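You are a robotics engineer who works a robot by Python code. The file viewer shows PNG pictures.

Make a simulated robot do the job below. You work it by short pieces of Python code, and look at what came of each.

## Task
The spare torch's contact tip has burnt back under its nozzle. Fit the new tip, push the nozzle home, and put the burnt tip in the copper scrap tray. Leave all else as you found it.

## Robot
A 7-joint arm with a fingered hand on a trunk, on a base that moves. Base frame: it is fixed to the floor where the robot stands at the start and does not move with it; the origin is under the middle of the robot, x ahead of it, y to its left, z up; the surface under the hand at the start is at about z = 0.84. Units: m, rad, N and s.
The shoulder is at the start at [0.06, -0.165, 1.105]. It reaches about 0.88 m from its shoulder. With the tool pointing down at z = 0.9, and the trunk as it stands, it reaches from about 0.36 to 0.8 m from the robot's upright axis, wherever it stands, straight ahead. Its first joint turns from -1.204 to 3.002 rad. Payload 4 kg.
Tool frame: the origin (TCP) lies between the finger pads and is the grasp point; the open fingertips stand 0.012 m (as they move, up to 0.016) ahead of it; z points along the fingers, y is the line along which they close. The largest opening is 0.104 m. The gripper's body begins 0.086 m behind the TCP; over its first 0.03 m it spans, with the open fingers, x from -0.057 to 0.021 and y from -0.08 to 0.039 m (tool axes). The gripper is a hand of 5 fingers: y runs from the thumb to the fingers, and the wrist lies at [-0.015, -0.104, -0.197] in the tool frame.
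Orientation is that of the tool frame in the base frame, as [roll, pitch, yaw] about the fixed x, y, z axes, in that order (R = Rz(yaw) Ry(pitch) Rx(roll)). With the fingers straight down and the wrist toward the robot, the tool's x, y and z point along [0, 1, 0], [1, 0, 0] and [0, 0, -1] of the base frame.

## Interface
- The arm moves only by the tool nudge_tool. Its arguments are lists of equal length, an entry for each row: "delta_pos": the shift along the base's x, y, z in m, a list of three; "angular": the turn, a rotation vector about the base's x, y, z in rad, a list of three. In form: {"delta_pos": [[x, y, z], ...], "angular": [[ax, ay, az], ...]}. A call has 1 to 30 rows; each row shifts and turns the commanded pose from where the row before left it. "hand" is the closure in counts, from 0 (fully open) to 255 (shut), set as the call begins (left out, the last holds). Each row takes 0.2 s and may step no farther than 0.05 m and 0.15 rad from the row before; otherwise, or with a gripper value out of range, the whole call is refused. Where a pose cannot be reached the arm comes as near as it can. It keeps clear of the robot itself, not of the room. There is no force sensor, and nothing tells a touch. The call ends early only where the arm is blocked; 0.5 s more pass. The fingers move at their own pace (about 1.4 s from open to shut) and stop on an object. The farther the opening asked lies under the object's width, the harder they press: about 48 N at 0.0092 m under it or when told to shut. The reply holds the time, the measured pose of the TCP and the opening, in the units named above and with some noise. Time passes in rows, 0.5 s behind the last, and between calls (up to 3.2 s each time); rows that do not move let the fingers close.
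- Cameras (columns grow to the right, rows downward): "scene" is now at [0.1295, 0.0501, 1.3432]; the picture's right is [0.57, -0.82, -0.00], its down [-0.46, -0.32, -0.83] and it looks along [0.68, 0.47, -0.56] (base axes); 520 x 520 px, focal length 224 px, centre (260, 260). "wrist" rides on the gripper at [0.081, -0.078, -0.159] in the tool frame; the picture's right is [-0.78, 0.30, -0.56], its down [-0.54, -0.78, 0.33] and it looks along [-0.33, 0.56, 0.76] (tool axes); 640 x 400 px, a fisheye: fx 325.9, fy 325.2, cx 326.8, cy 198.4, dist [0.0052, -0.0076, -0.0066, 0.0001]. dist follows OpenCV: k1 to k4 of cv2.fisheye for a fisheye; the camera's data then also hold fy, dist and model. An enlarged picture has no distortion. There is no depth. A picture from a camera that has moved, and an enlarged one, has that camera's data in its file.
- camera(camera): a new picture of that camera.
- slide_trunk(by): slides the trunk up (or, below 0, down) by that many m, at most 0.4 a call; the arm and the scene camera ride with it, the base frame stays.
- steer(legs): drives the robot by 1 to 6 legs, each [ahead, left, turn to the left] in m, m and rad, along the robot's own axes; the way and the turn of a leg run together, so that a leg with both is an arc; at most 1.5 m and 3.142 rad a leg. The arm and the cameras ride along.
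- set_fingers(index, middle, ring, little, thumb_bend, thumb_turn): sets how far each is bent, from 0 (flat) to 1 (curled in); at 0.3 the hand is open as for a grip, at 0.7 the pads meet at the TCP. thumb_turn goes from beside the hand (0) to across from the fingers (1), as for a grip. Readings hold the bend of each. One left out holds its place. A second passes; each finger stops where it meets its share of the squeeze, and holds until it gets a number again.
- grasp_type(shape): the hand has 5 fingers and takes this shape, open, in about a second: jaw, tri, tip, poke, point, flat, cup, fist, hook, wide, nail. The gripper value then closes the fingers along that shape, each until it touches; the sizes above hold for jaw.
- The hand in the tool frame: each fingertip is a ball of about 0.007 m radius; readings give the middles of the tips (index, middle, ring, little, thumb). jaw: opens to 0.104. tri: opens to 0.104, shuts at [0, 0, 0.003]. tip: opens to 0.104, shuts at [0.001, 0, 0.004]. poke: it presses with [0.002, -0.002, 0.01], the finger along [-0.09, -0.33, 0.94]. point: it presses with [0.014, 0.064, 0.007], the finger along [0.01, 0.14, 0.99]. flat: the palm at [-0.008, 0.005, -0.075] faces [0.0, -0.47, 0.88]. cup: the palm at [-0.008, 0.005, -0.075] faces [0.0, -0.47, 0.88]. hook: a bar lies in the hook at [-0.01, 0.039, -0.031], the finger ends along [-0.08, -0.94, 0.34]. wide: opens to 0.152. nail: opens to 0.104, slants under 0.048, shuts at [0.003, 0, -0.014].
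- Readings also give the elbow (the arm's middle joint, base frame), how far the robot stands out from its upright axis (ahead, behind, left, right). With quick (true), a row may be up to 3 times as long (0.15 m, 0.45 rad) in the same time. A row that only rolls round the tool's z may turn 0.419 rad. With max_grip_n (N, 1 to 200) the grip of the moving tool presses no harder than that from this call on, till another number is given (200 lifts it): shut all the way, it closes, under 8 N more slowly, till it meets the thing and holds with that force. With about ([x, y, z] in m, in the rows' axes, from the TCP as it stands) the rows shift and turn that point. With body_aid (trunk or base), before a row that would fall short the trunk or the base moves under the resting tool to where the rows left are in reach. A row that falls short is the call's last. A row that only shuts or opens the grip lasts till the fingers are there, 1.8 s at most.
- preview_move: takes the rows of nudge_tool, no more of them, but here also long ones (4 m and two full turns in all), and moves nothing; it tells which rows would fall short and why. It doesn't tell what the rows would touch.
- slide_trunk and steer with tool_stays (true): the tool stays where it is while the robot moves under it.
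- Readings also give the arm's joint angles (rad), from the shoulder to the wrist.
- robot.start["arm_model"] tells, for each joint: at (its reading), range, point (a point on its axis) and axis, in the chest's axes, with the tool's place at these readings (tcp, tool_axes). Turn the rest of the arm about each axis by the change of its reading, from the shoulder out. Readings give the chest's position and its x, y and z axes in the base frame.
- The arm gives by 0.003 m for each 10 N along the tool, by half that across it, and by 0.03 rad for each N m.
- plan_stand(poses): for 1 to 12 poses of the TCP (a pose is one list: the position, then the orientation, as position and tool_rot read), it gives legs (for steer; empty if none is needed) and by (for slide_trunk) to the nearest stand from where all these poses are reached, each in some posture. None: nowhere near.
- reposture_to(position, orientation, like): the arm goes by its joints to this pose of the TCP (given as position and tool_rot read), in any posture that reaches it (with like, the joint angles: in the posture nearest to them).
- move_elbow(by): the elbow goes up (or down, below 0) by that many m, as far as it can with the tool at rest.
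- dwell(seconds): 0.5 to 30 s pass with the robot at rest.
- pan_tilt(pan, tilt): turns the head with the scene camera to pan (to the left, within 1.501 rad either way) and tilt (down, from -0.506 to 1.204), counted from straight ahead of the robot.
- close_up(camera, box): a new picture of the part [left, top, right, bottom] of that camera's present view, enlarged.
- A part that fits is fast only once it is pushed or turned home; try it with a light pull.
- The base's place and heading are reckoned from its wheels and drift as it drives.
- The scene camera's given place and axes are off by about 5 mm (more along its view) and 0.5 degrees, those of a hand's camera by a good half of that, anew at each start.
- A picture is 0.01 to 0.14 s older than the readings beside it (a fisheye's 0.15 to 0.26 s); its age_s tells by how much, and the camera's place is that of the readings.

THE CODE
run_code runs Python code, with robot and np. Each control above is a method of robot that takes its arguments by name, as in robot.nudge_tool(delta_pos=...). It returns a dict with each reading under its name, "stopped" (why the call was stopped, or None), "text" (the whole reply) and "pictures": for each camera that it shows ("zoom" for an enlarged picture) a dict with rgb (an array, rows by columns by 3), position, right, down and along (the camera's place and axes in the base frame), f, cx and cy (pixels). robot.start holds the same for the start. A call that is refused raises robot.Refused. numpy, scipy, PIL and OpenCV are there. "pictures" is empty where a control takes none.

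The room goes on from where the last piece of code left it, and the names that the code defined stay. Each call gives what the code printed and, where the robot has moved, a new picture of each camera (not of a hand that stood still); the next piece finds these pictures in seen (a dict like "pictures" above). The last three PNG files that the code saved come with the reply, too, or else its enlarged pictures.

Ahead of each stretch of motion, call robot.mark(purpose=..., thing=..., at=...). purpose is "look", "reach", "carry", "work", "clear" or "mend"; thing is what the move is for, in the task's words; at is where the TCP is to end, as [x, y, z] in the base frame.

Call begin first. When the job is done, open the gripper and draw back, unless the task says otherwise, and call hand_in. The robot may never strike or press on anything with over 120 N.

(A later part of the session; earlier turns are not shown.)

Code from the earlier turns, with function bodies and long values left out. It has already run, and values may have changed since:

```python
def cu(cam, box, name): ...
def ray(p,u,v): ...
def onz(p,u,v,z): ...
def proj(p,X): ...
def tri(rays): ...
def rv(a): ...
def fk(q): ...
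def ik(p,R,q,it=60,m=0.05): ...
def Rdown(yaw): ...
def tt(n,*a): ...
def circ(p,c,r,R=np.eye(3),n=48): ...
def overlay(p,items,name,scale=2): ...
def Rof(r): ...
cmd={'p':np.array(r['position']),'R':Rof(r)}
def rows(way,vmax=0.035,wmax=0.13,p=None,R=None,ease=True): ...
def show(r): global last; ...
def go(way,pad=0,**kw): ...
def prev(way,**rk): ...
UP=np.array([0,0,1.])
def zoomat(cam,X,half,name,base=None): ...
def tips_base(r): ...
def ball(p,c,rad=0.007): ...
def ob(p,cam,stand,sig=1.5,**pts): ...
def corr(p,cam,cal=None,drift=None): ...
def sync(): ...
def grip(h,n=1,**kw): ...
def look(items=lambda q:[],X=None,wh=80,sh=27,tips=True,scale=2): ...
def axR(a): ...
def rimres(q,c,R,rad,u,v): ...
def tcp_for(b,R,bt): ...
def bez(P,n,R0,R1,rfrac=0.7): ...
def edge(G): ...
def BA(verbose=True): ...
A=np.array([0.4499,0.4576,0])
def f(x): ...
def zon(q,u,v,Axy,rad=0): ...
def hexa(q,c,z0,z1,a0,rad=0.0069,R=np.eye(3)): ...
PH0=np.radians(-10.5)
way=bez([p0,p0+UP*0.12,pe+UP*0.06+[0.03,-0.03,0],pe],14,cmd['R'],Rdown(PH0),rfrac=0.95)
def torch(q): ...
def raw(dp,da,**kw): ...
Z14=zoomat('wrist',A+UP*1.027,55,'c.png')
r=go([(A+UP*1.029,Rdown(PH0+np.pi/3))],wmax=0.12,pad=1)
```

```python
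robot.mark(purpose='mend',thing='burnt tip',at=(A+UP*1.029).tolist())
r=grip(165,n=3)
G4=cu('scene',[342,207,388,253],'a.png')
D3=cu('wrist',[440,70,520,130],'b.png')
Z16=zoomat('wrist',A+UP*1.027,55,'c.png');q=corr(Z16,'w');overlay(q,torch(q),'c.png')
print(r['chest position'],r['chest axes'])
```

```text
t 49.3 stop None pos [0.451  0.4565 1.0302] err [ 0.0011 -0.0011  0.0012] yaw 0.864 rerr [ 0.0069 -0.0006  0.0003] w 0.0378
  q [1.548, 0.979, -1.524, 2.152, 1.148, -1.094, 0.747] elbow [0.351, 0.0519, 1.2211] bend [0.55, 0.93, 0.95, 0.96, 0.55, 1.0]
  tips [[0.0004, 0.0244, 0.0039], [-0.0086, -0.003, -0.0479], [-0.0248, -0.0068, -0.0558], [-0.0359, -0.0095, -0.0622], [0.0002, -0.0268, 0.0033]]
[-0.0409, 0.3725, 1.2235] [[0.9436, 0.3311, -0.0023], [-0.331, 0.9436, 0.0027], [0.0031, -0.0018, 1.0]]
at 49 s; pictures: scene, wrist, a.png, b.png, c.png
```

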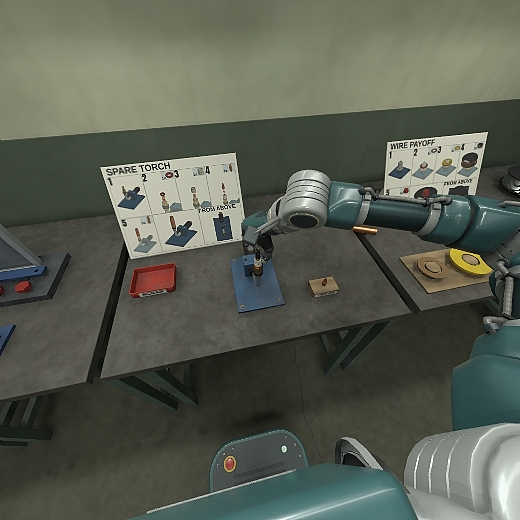

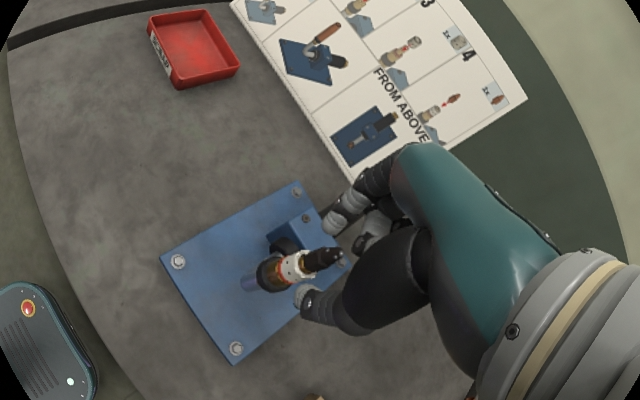

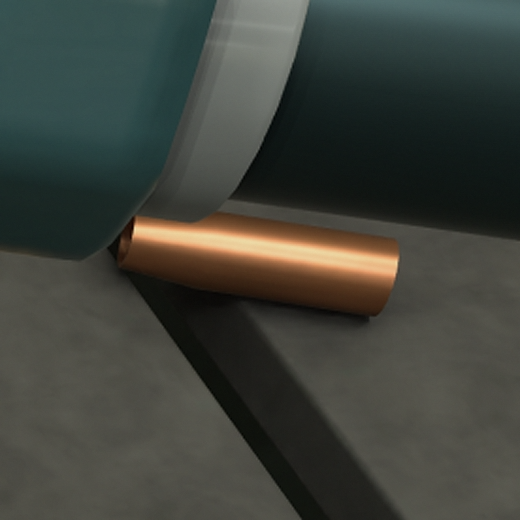

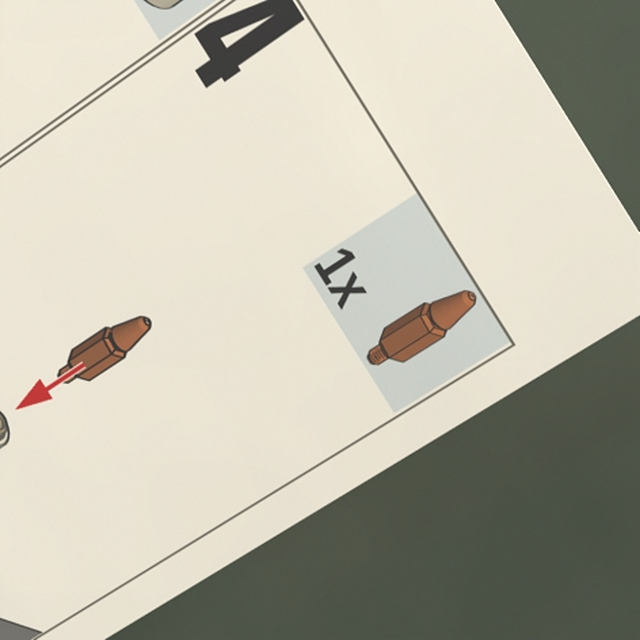

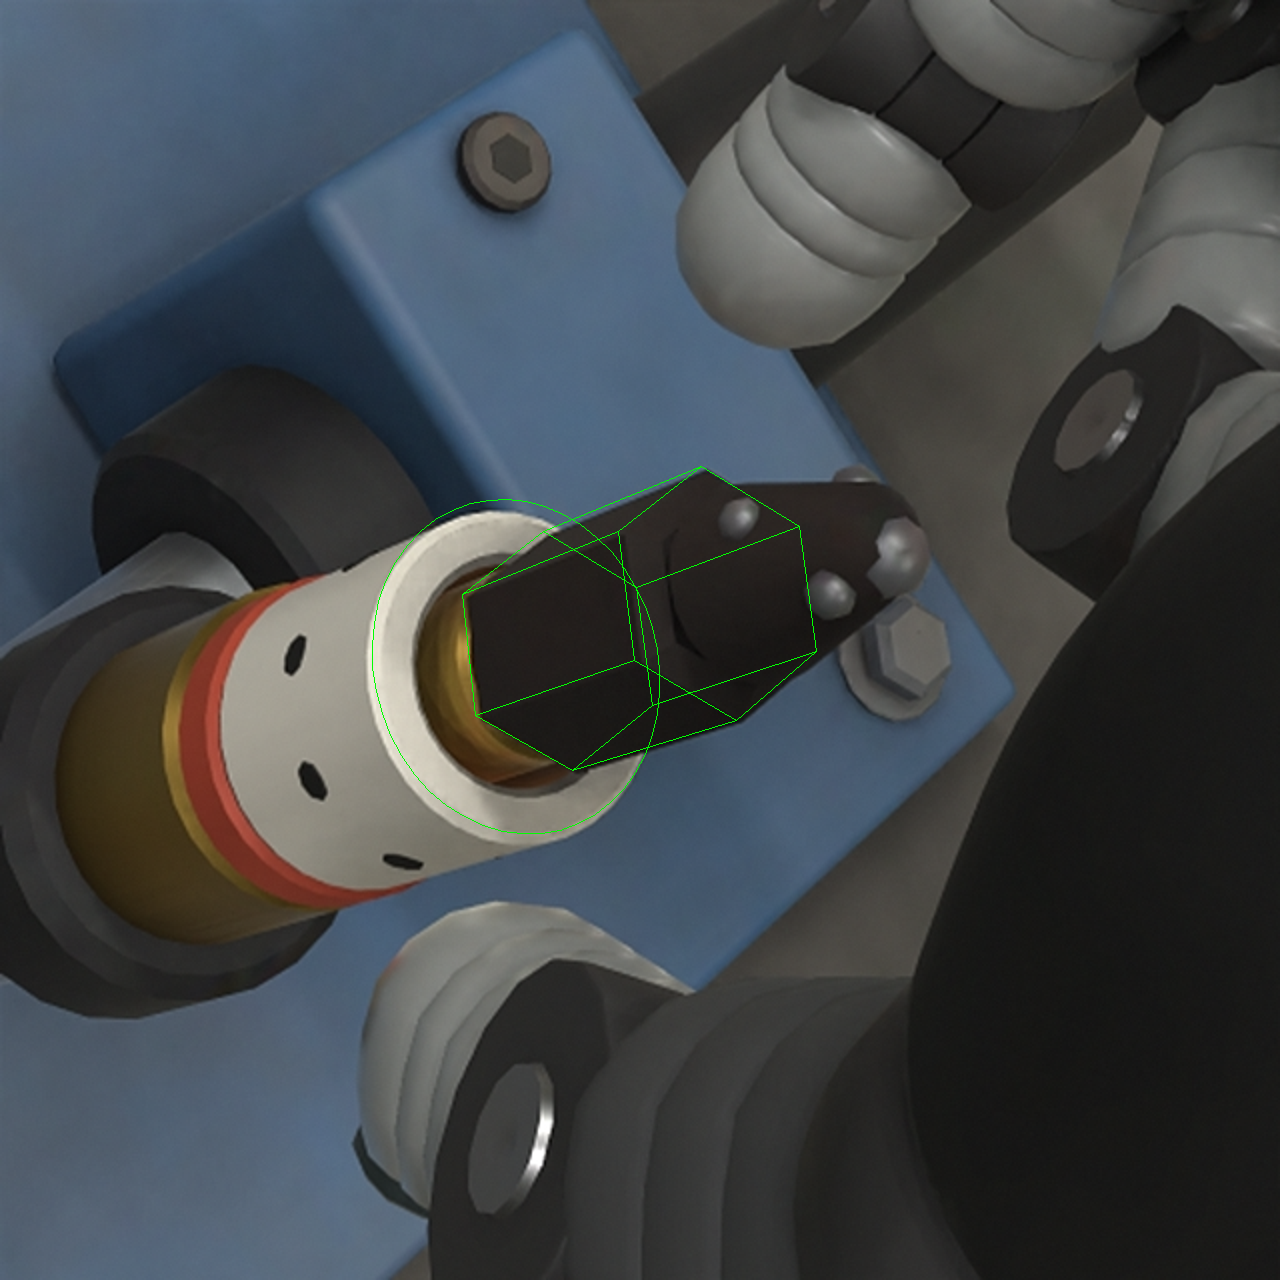

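```python
cmd['p']=cmd['p']+np.array([0.0011,0,0.0004])
q=corr(Z14,'w');P=np.array([0.4506,0.4577,1.0288]);R=Rdown(PH0)
overlay(q,torch(q)+[ball(q,P+R@np.array(t)) for t in ([0.0039,0.0093,0.0032],[0,-0.0118,0.0021])],'a.png')
q=corr(G4,'s');print(onz(q,125,241,0.8535),onz(q,385,277,0.8535),onz(q,235,303,0.84),onz(q,402,519,0.84),onz(q,302,519,0.84))
```

```text
[0.7923 0.1339 0.8535] [0.785  0.0488 0.8535] [0.7807 0.0944 0.84  ] [0.6834 0.0579 0.84  ] [0.6792 0.0894 0.84  ]
at 49 s; pictures: a.png
```

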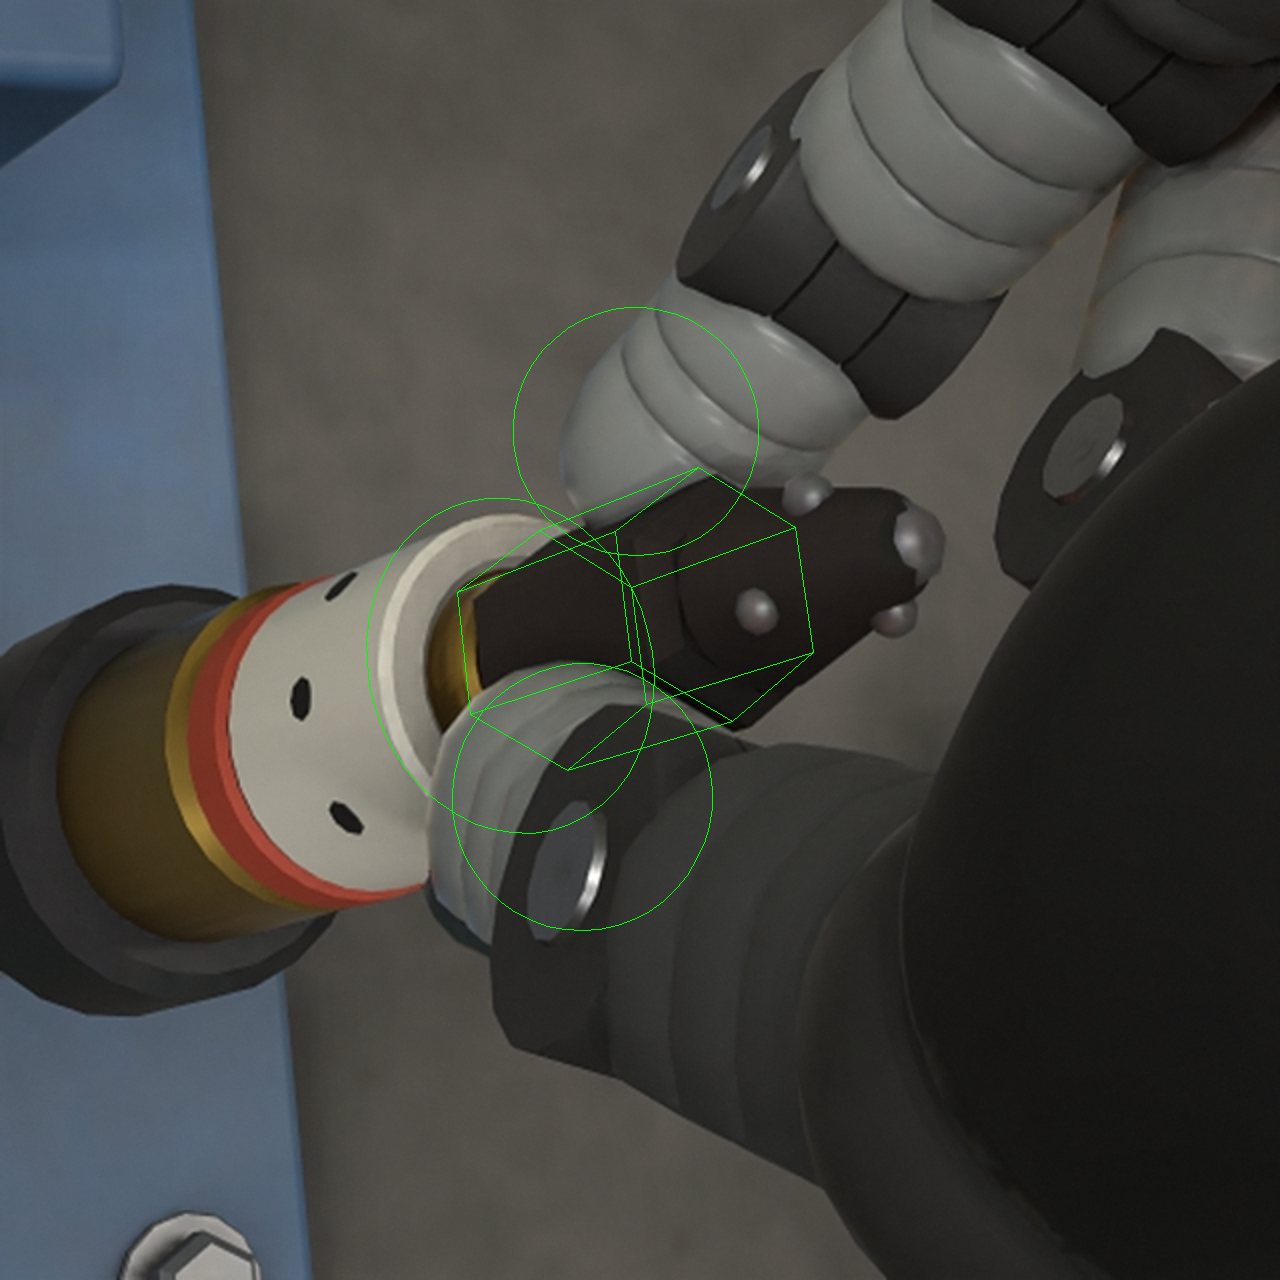

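```python
PH=PH0+np.pi/3
def at(ph,z,t=(0.0003,0.0025),base=None):
    base=A if base is None else base
    R=Rdown(ph);return (base+UP*z-R@np.array([t[0],t[1],0]),R)
robot.mark(purpose='mend',thing='burnt tip',at=at(PH,1.029)[0].tolist())
r=go([at(PH,1.062)],vmax=0.017)
r=robot.grasp_type(shape='tri')
r=go([at(PH,1.029)],vmax=0.009,hand=165,pad=1);print(r['fingertips'])
Z17,Y17=look(torch,X=A+UP*1.027,wh=55,sh=22)
```

```text
t 50.1 stop None pos [0.4474 0.4543 1.0634] err [-0.0011 -0.0012  0.0014] yaw 0.859 rerr [ 0.0057 -0.0035 -0.0047] w 0.0378
  q [1.59, 0.984, -1.492, 2.161, 1.213, -1.134, 0.733] elbow [0.3478, 0.0479, 1.2387] bend [0.55, 0.93, 0.95, 0.96, 0.55, 1.0]
t 52.5 stop None pos [0.4491 0.4549 1.0296] err [ 0.0006 -0.0006  0.0006] yaw 0.862 rerr [ 0.0061  0.0001 -0.0017] w 0.0397
  q [1.517, 0.988, -1.522, 2.161, 1.121, -1.086, 0.752] elbow [0.3528, 0.0504, 1.2226] bend [0.56, 0.56, 0.95, 0.96, 0.55, 1.0]
[[0.0083, 0.0258, 0.0039], [-0.0083, 0.0258, 0.0045], [-0.0248, -0.0068, -0.0558], [-0.0359, -0.0095, -0.0622], [0.0007, -0.0267, 0.0028]]
at 52 s; pictures: scene, wrist, a.png, b.png
```

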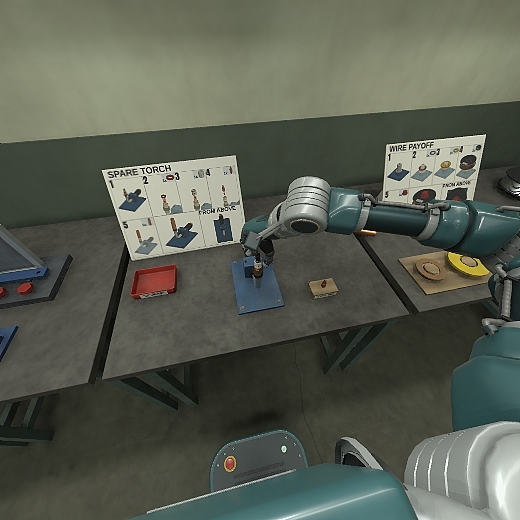

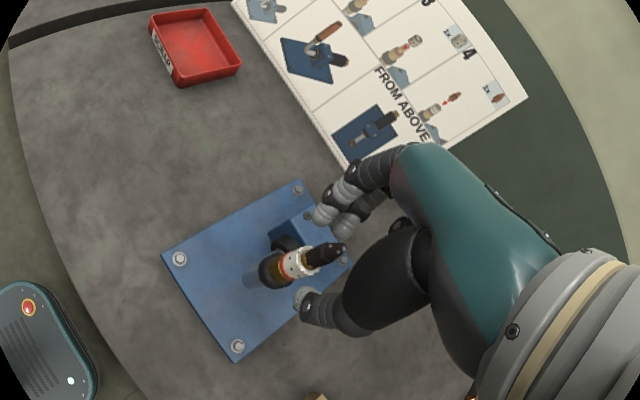

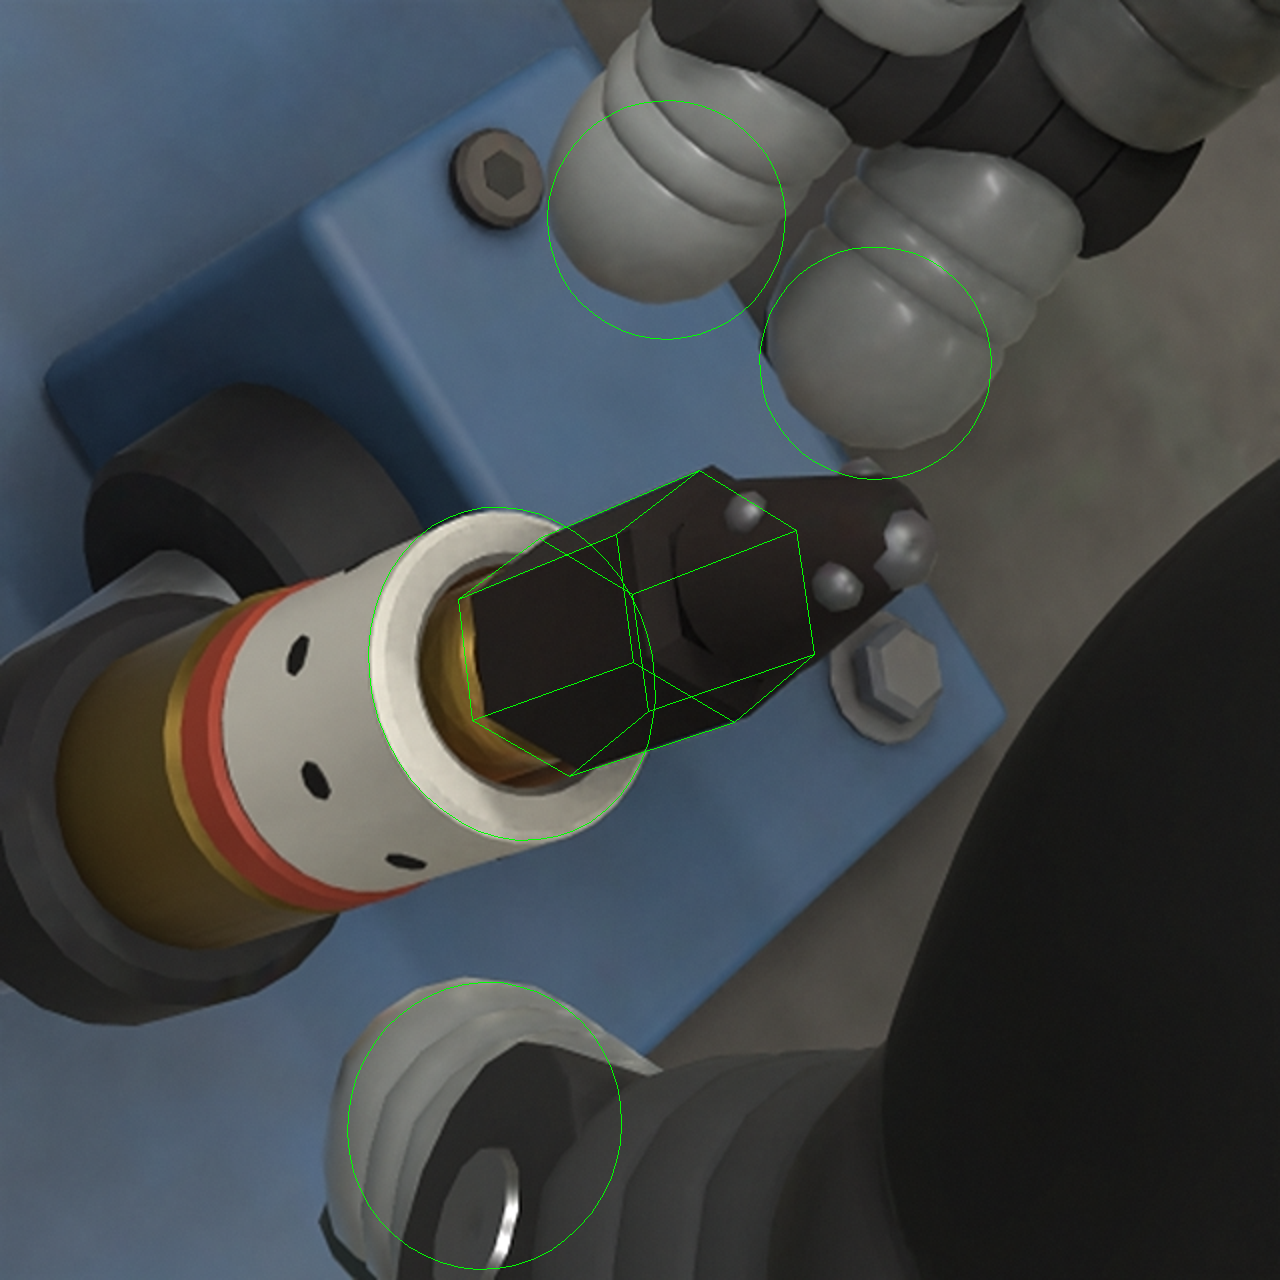

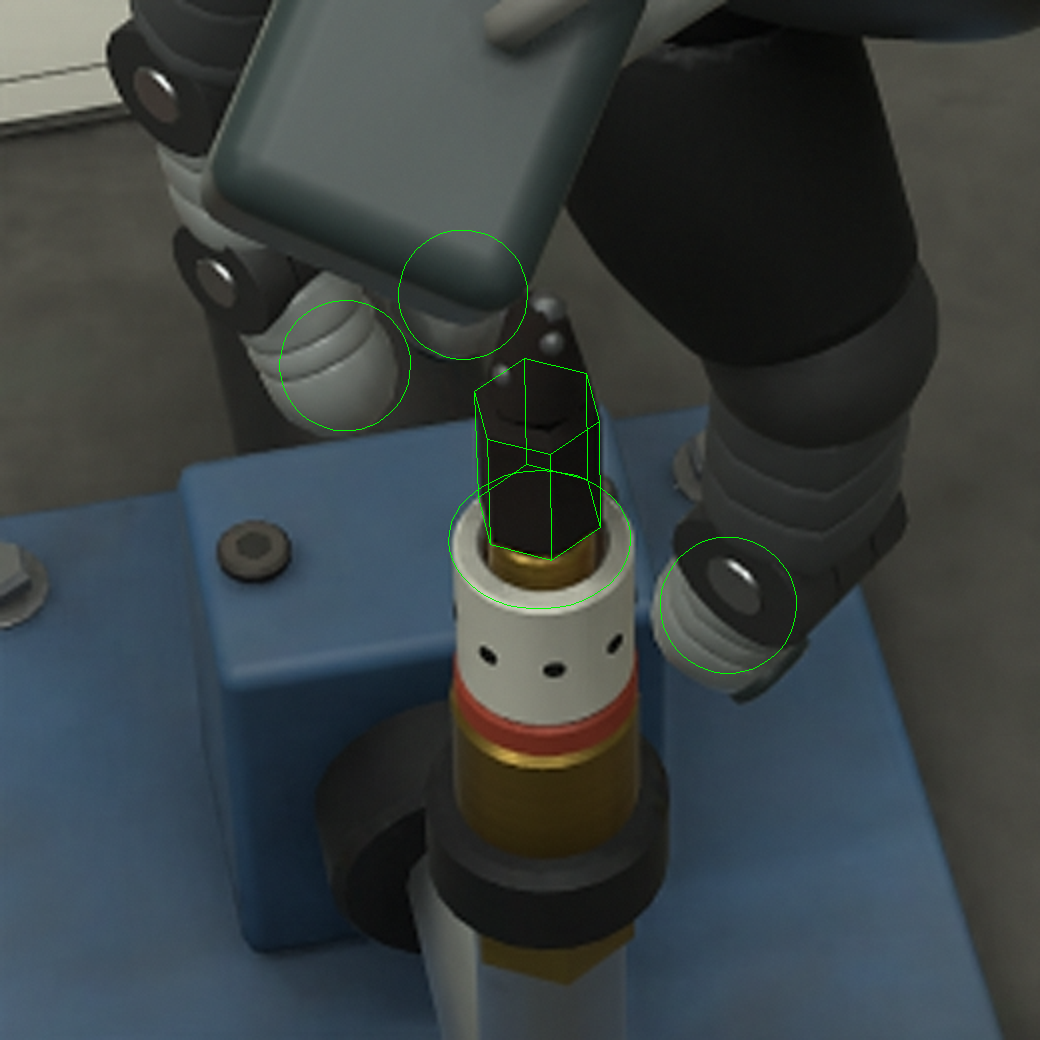

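```python
r=grip(255,n=6,max_grip_n=25)
Z18,Y18=look(torch,X=A+UP*1.027,wh=55,sh=22)
```

```text
t 55.3 stop None pos [0.449  0.4546 1.0295] err [ 0.0005 -0.0009  0.0005] yaw 0.862 rerr [ 0.0084 -0.0019 -0.0017] w 0.0037
  q [1.517, 0.988, -1.522, 2.162, 1.119, -1.084, 0.752] elbow [0.3509, 0.0499, 1.2221] bend [0.71, 0.68, 1.0, 1.0, 0.68, 1.0]
  tips [[0.0082, 0.0053, 0.0034], [-0.0084, 0.0103, 0.0032], [-0.0246, -0.0061, -0.0641], [-0.0367, -0.0081, -0.0694], [0.0006, -0.0103, 0.0021]]
at 55 s; pictures: scene, wrist, a.png, b.png
```

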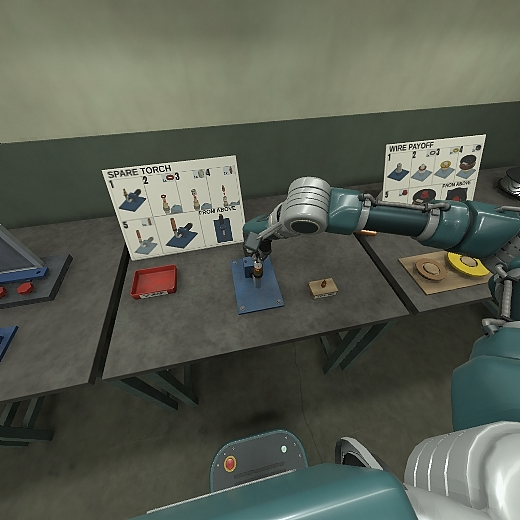

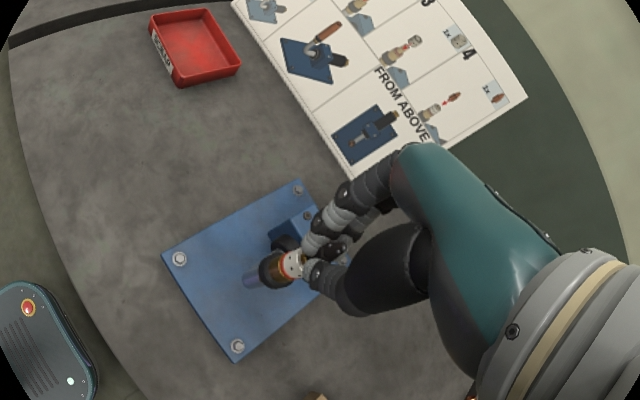

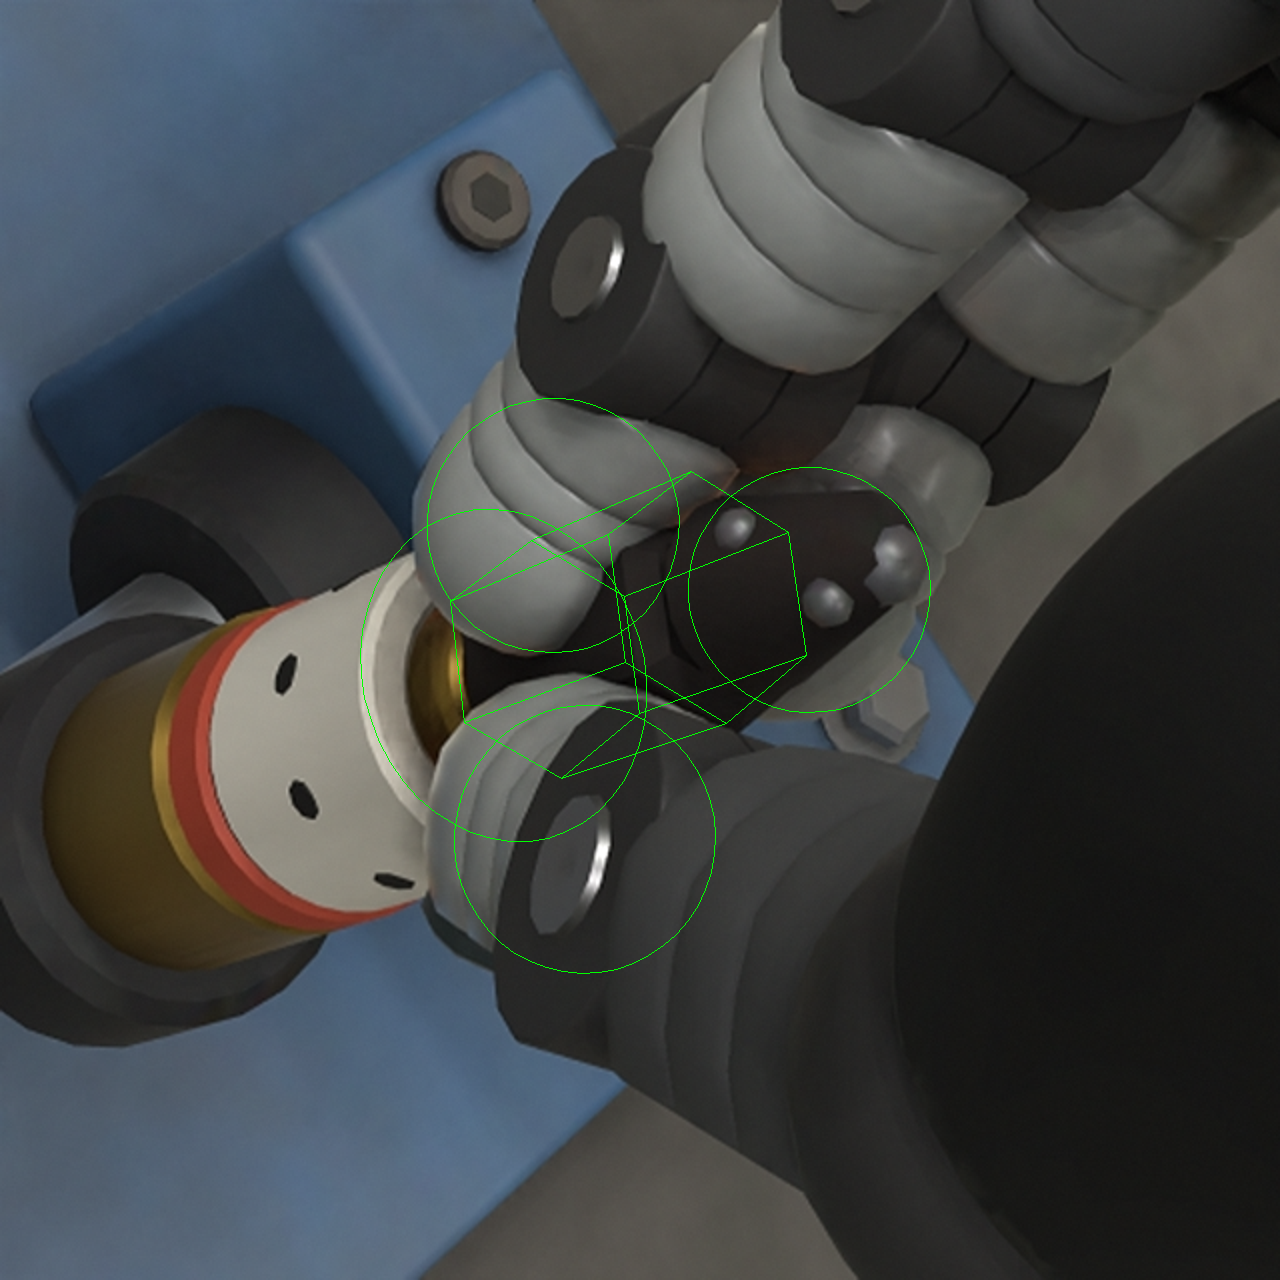

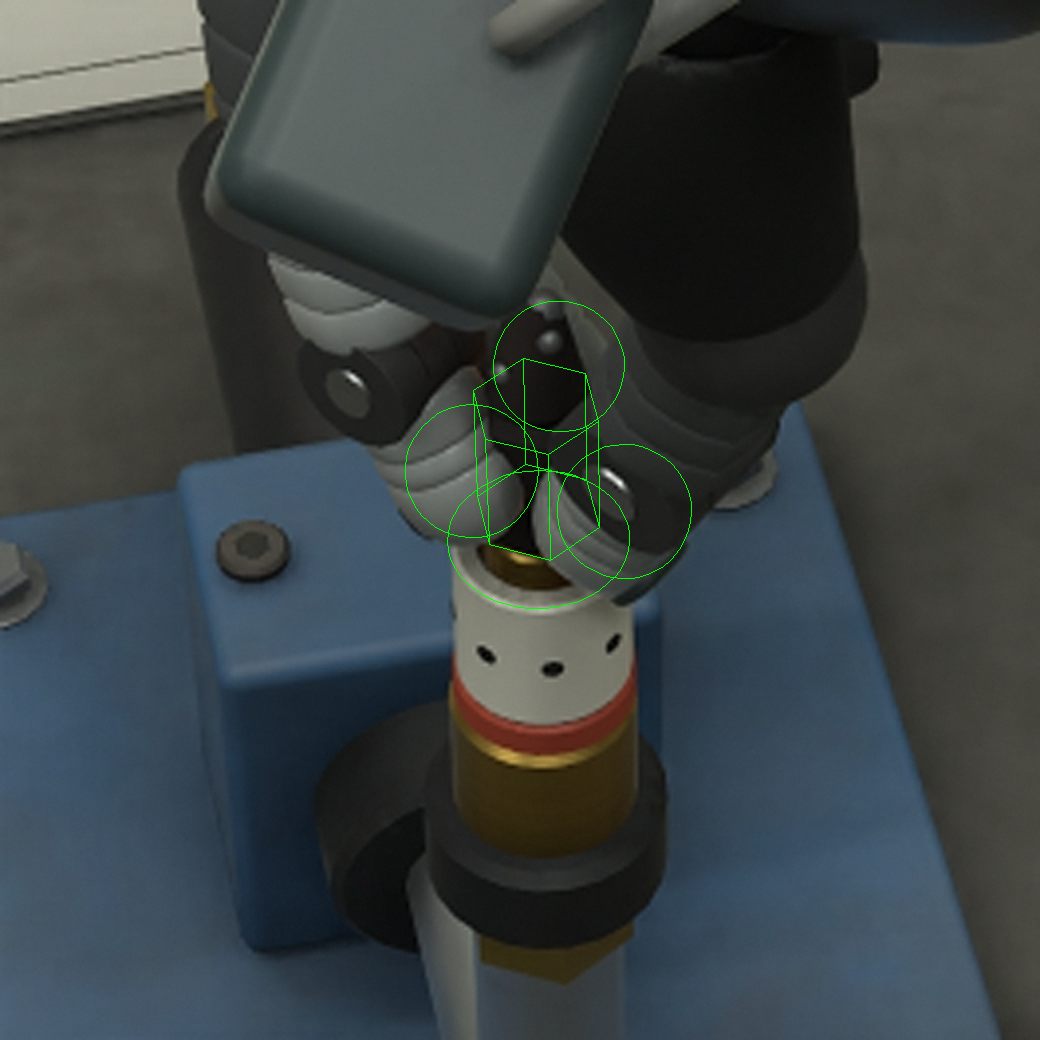

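```python
robot.mark(purpose='work',thing='burnt tip',at=at(PH+0.6,1.029)[0].tolist())
r=go([at(PH+0.15*k,1.029) for k in range(1,5)],wmax=0.151,pad=1);print(r['fingertips'])
Z19,Y19=look(torch,X=A+UP*1.027,wh=55,sh=22)
```

```text
t 56.8 stop None pos [0.4478 0.4533 1.0286] err [-0.0021 -0.0018 -0.0004] yaw 1.465 rerr [0.0059 0.0024 0.0013] w 0.0037
  q [1.484, 0.995, -1.491, 1.969, 1.646, -0.956, -0.194] elbow [0.3483, 0.0489, 1.2205] bend [0.71, 0.71, 1.0, 1.0, 0.68, 1.0]
[[0.0083, 0.0032, 0.0029], [-0.0133, 0.0049, 0.0016], [-0.0246, -0.0031, -0.066], [-0.0371, -0.0059, -0.071], [0.0006, -0.0071, 0.0008]]
at 57 s; pictures: scene, wrist, a.png, b.png
```

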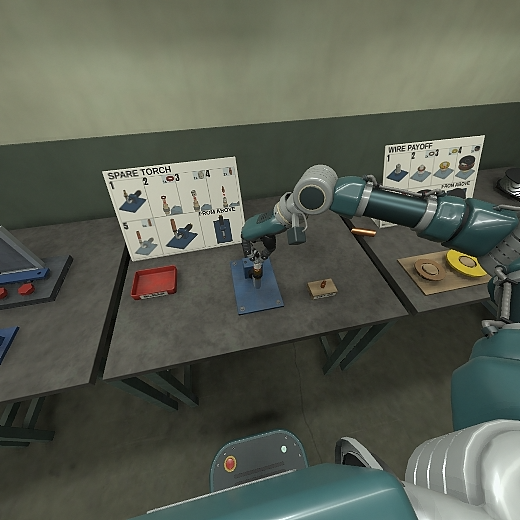

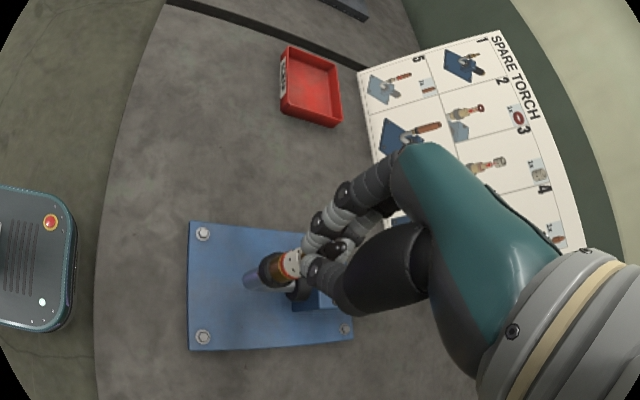

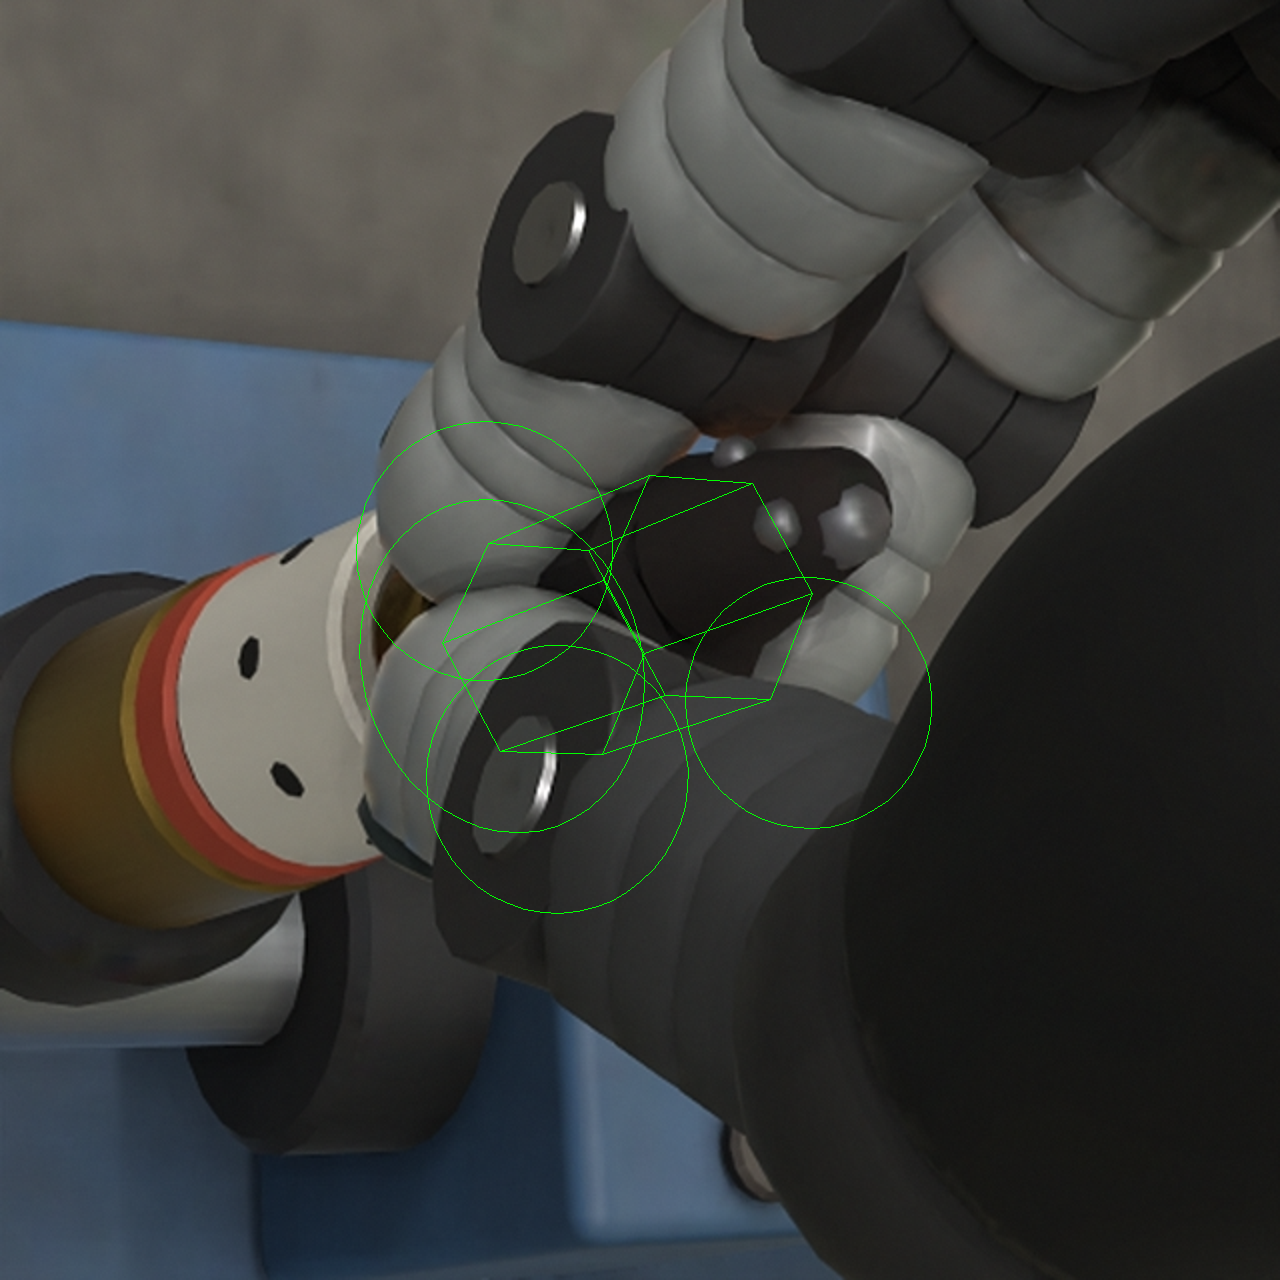

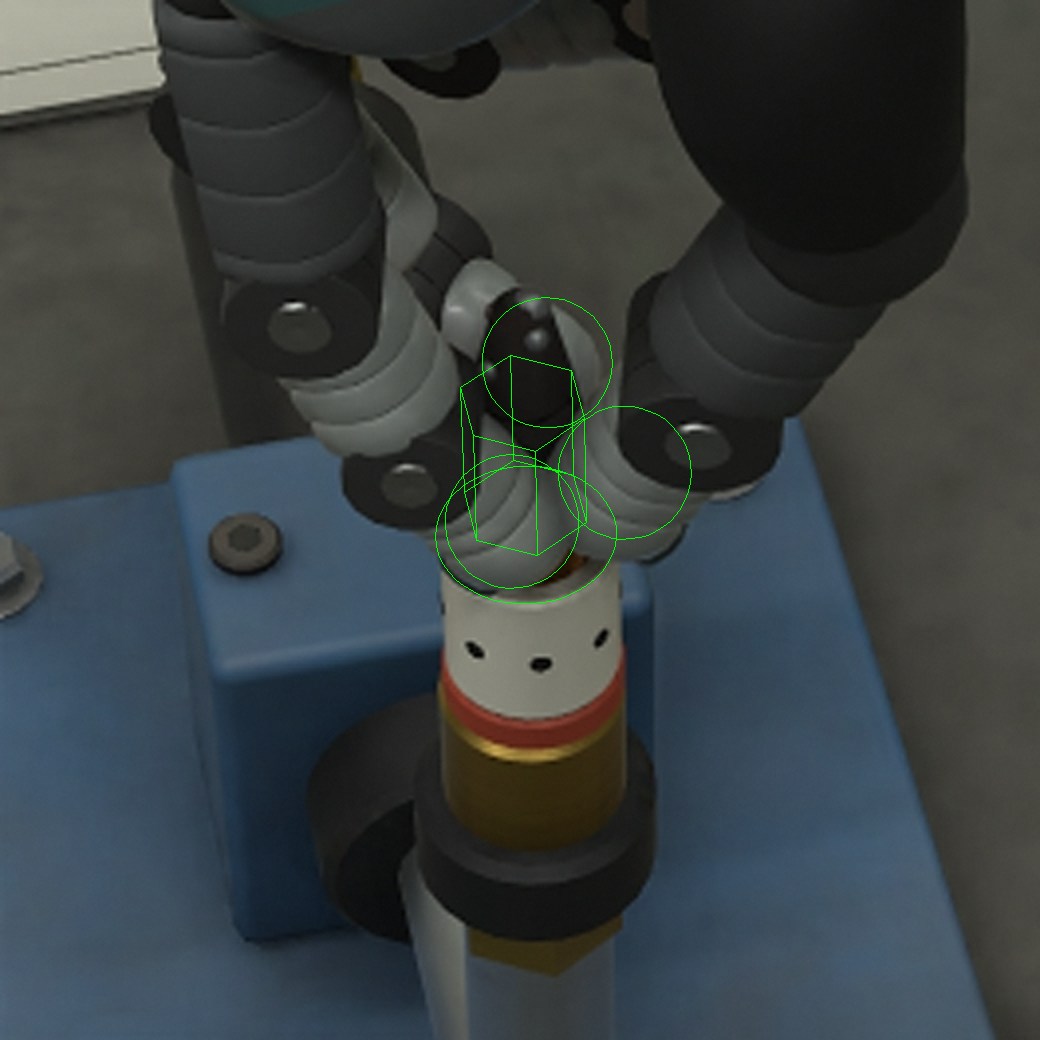

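```python
robot.mark(purpose='mend',thing='burnt tip',at=(A+UP*1.029).tolist())
r=grip(165,n=1)
PH=PH0+2*np.pi/3
r=go([at(PH,1.062,(0.0005,0))],vmax=0.012)
r=robot.grasp_type(shape='tip')
r=go([at(PH,1.029,(0.0005,0))],vmax=0.009,hand=190,pad=3);print(r['fingertips'])
Z20,Y20=look(torch,X=A+UP*1.027,wh=55,sh=22)
```

```text
t 58.4 stop None pos [0.4509 0.4555 1.0287] err [ 0.001   0.0004 -0.0003] yaw 1.462 rerr [ 0.0079  0.0022 -0.0017] w 0.0362
  q [1.485, 0.993, -1.489, 1.967, 1.644, -0.956, -0.188] elbow [0.3475, 0.0478, 1.2211] bend [0.56, 0.56, 0.96, 0.97, 0.57, 1.0]
  tips [[0.0084, 0.0266, 0.0044], [-0.0088, 0.0246, 0.0047], [-0.0243, -0.0062, -0.057], [-0.0375, -0.0075, -0.0624], [-0.0006, -0.0254, 0.0036]]
t 59.7 stop None pos [0.4499 0.4568 1.0633] err [-0.0005 -0.001   0.0013] yaw 1.914 rerr [0.0018 0.0028 0.0033] w 0.0362
  q [1.485, 0.892, -1.379, 1.772, 1.972, -1.215, -0.757] elbow [0.3663, 0.0726, 1.221] bend [0.56, 0.56, 0.95, 0.96, 0.57, 1.0]
t 62.5 stop None pos [0.4505 0.4577 1.03  ] err [ 0.0001 -0.0001  0.001 ] yaw 1.911 rerr [0.0068 0.0035 0.0002] w 0.0218
  q [1.428, 0.897, -1.412, 1.775, 1.937, -1.148, -0.791] elbow [0.3642, 0.0747, 1.2096] bend [0.61, 0.93, 0.95, 0.96, 0.62, 1.0]
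[[0.0008, 0.0181, 0.0041], [-0.0077, -0.0035, -0.0468], [-0.0245, -0.0079, -0.0551], [-0.036, -0.0082, -0.0616], [0.0003, -0.0194, 0.004]]
at 62 s; pictures: scene, wrist, a.png, b.png
```

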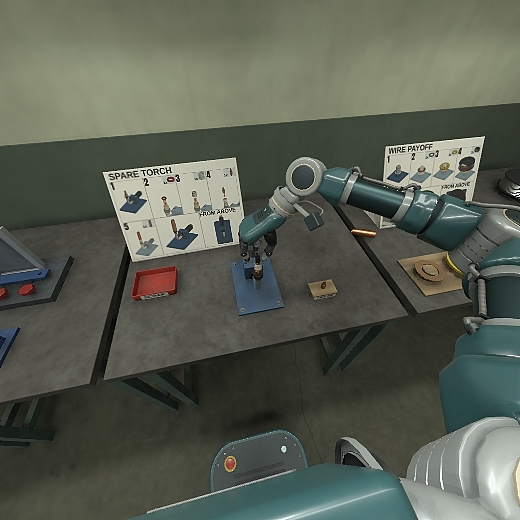

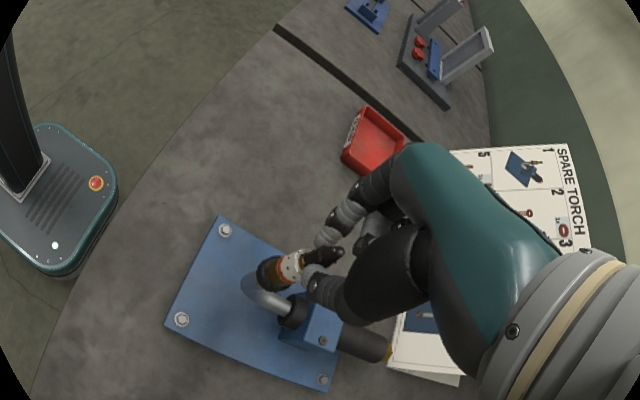

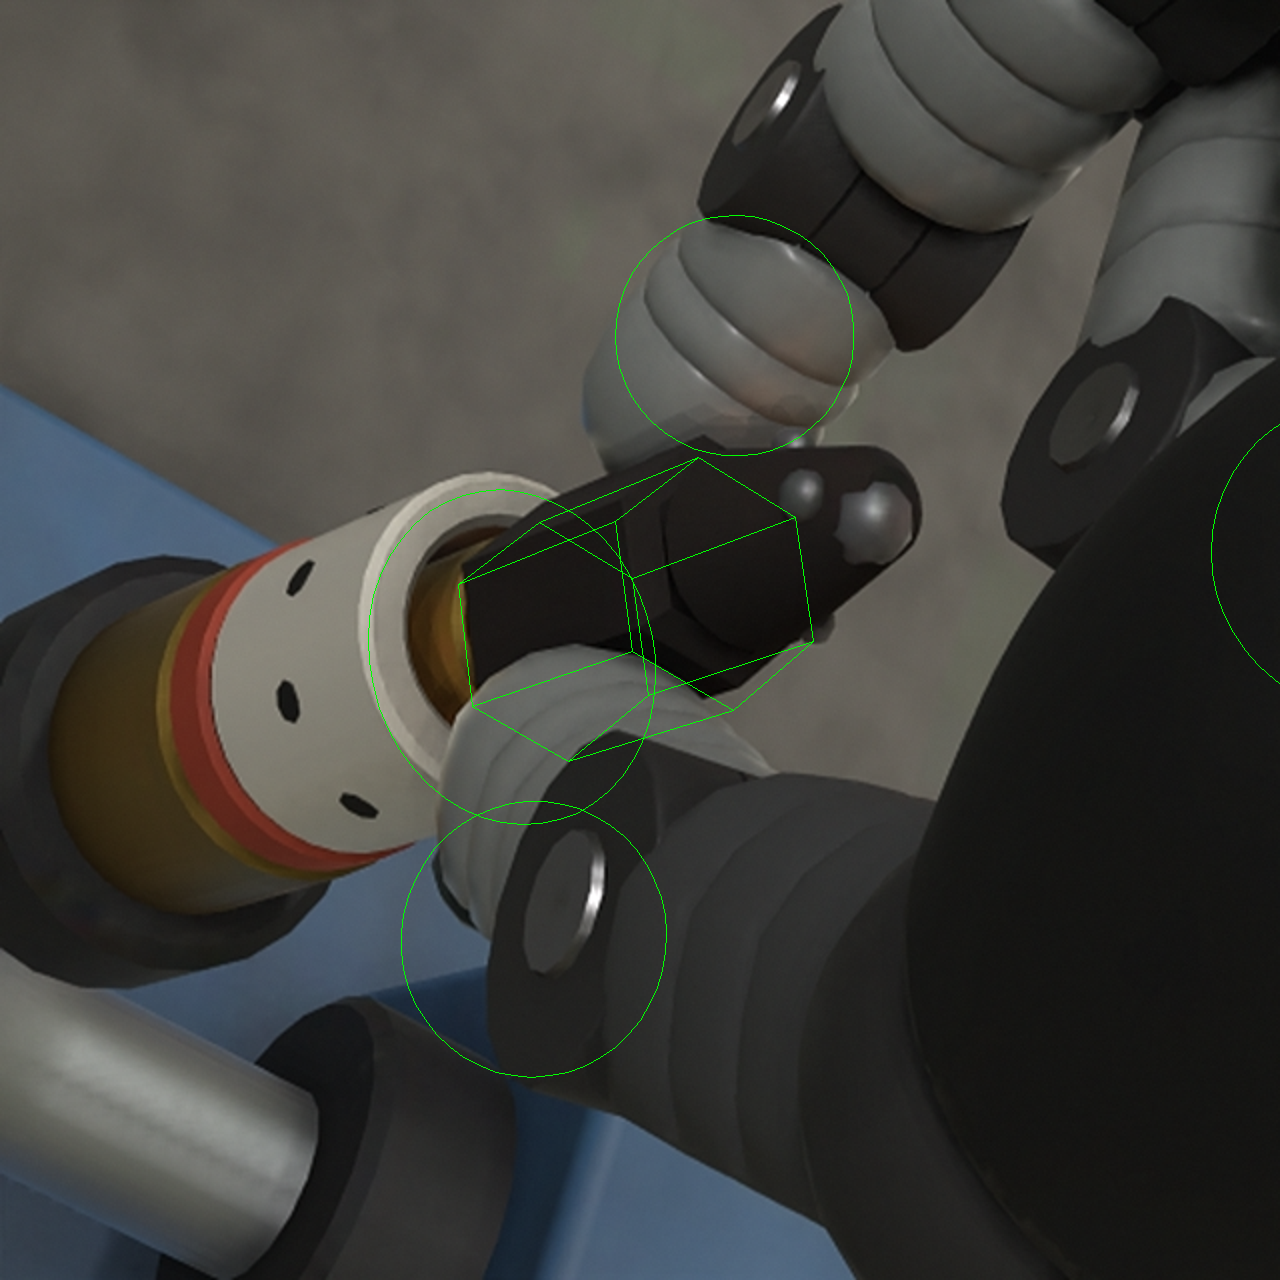

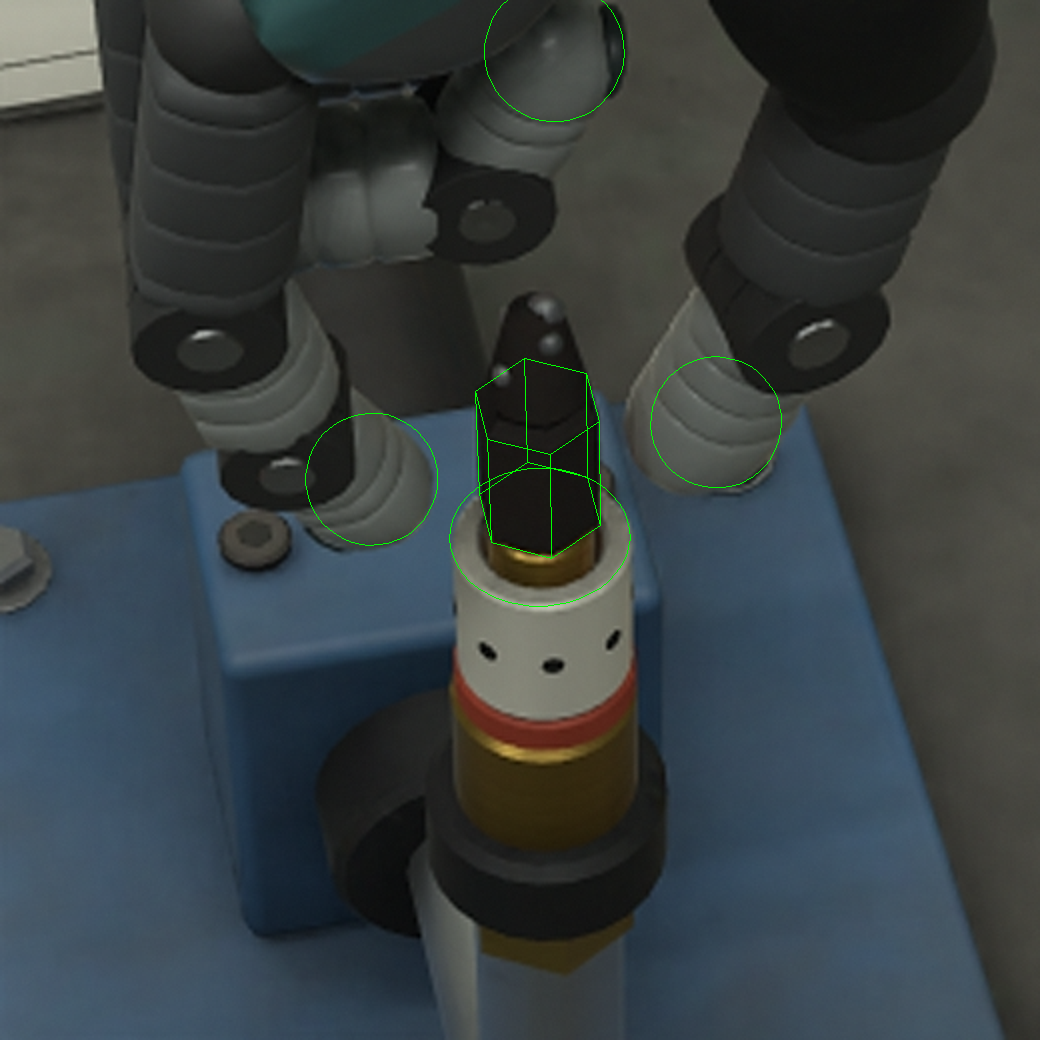

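```python
Z21,Y21=look(torch,X=A+UP*1.027,wh=55,sh=22)
print(Z21['position'],Z20['position'])
```

```text
[0.3997 0.3563 1.1887] [0.3997 0.3563 1.1887]
at 62 s; pictures: a.png, b.png
```

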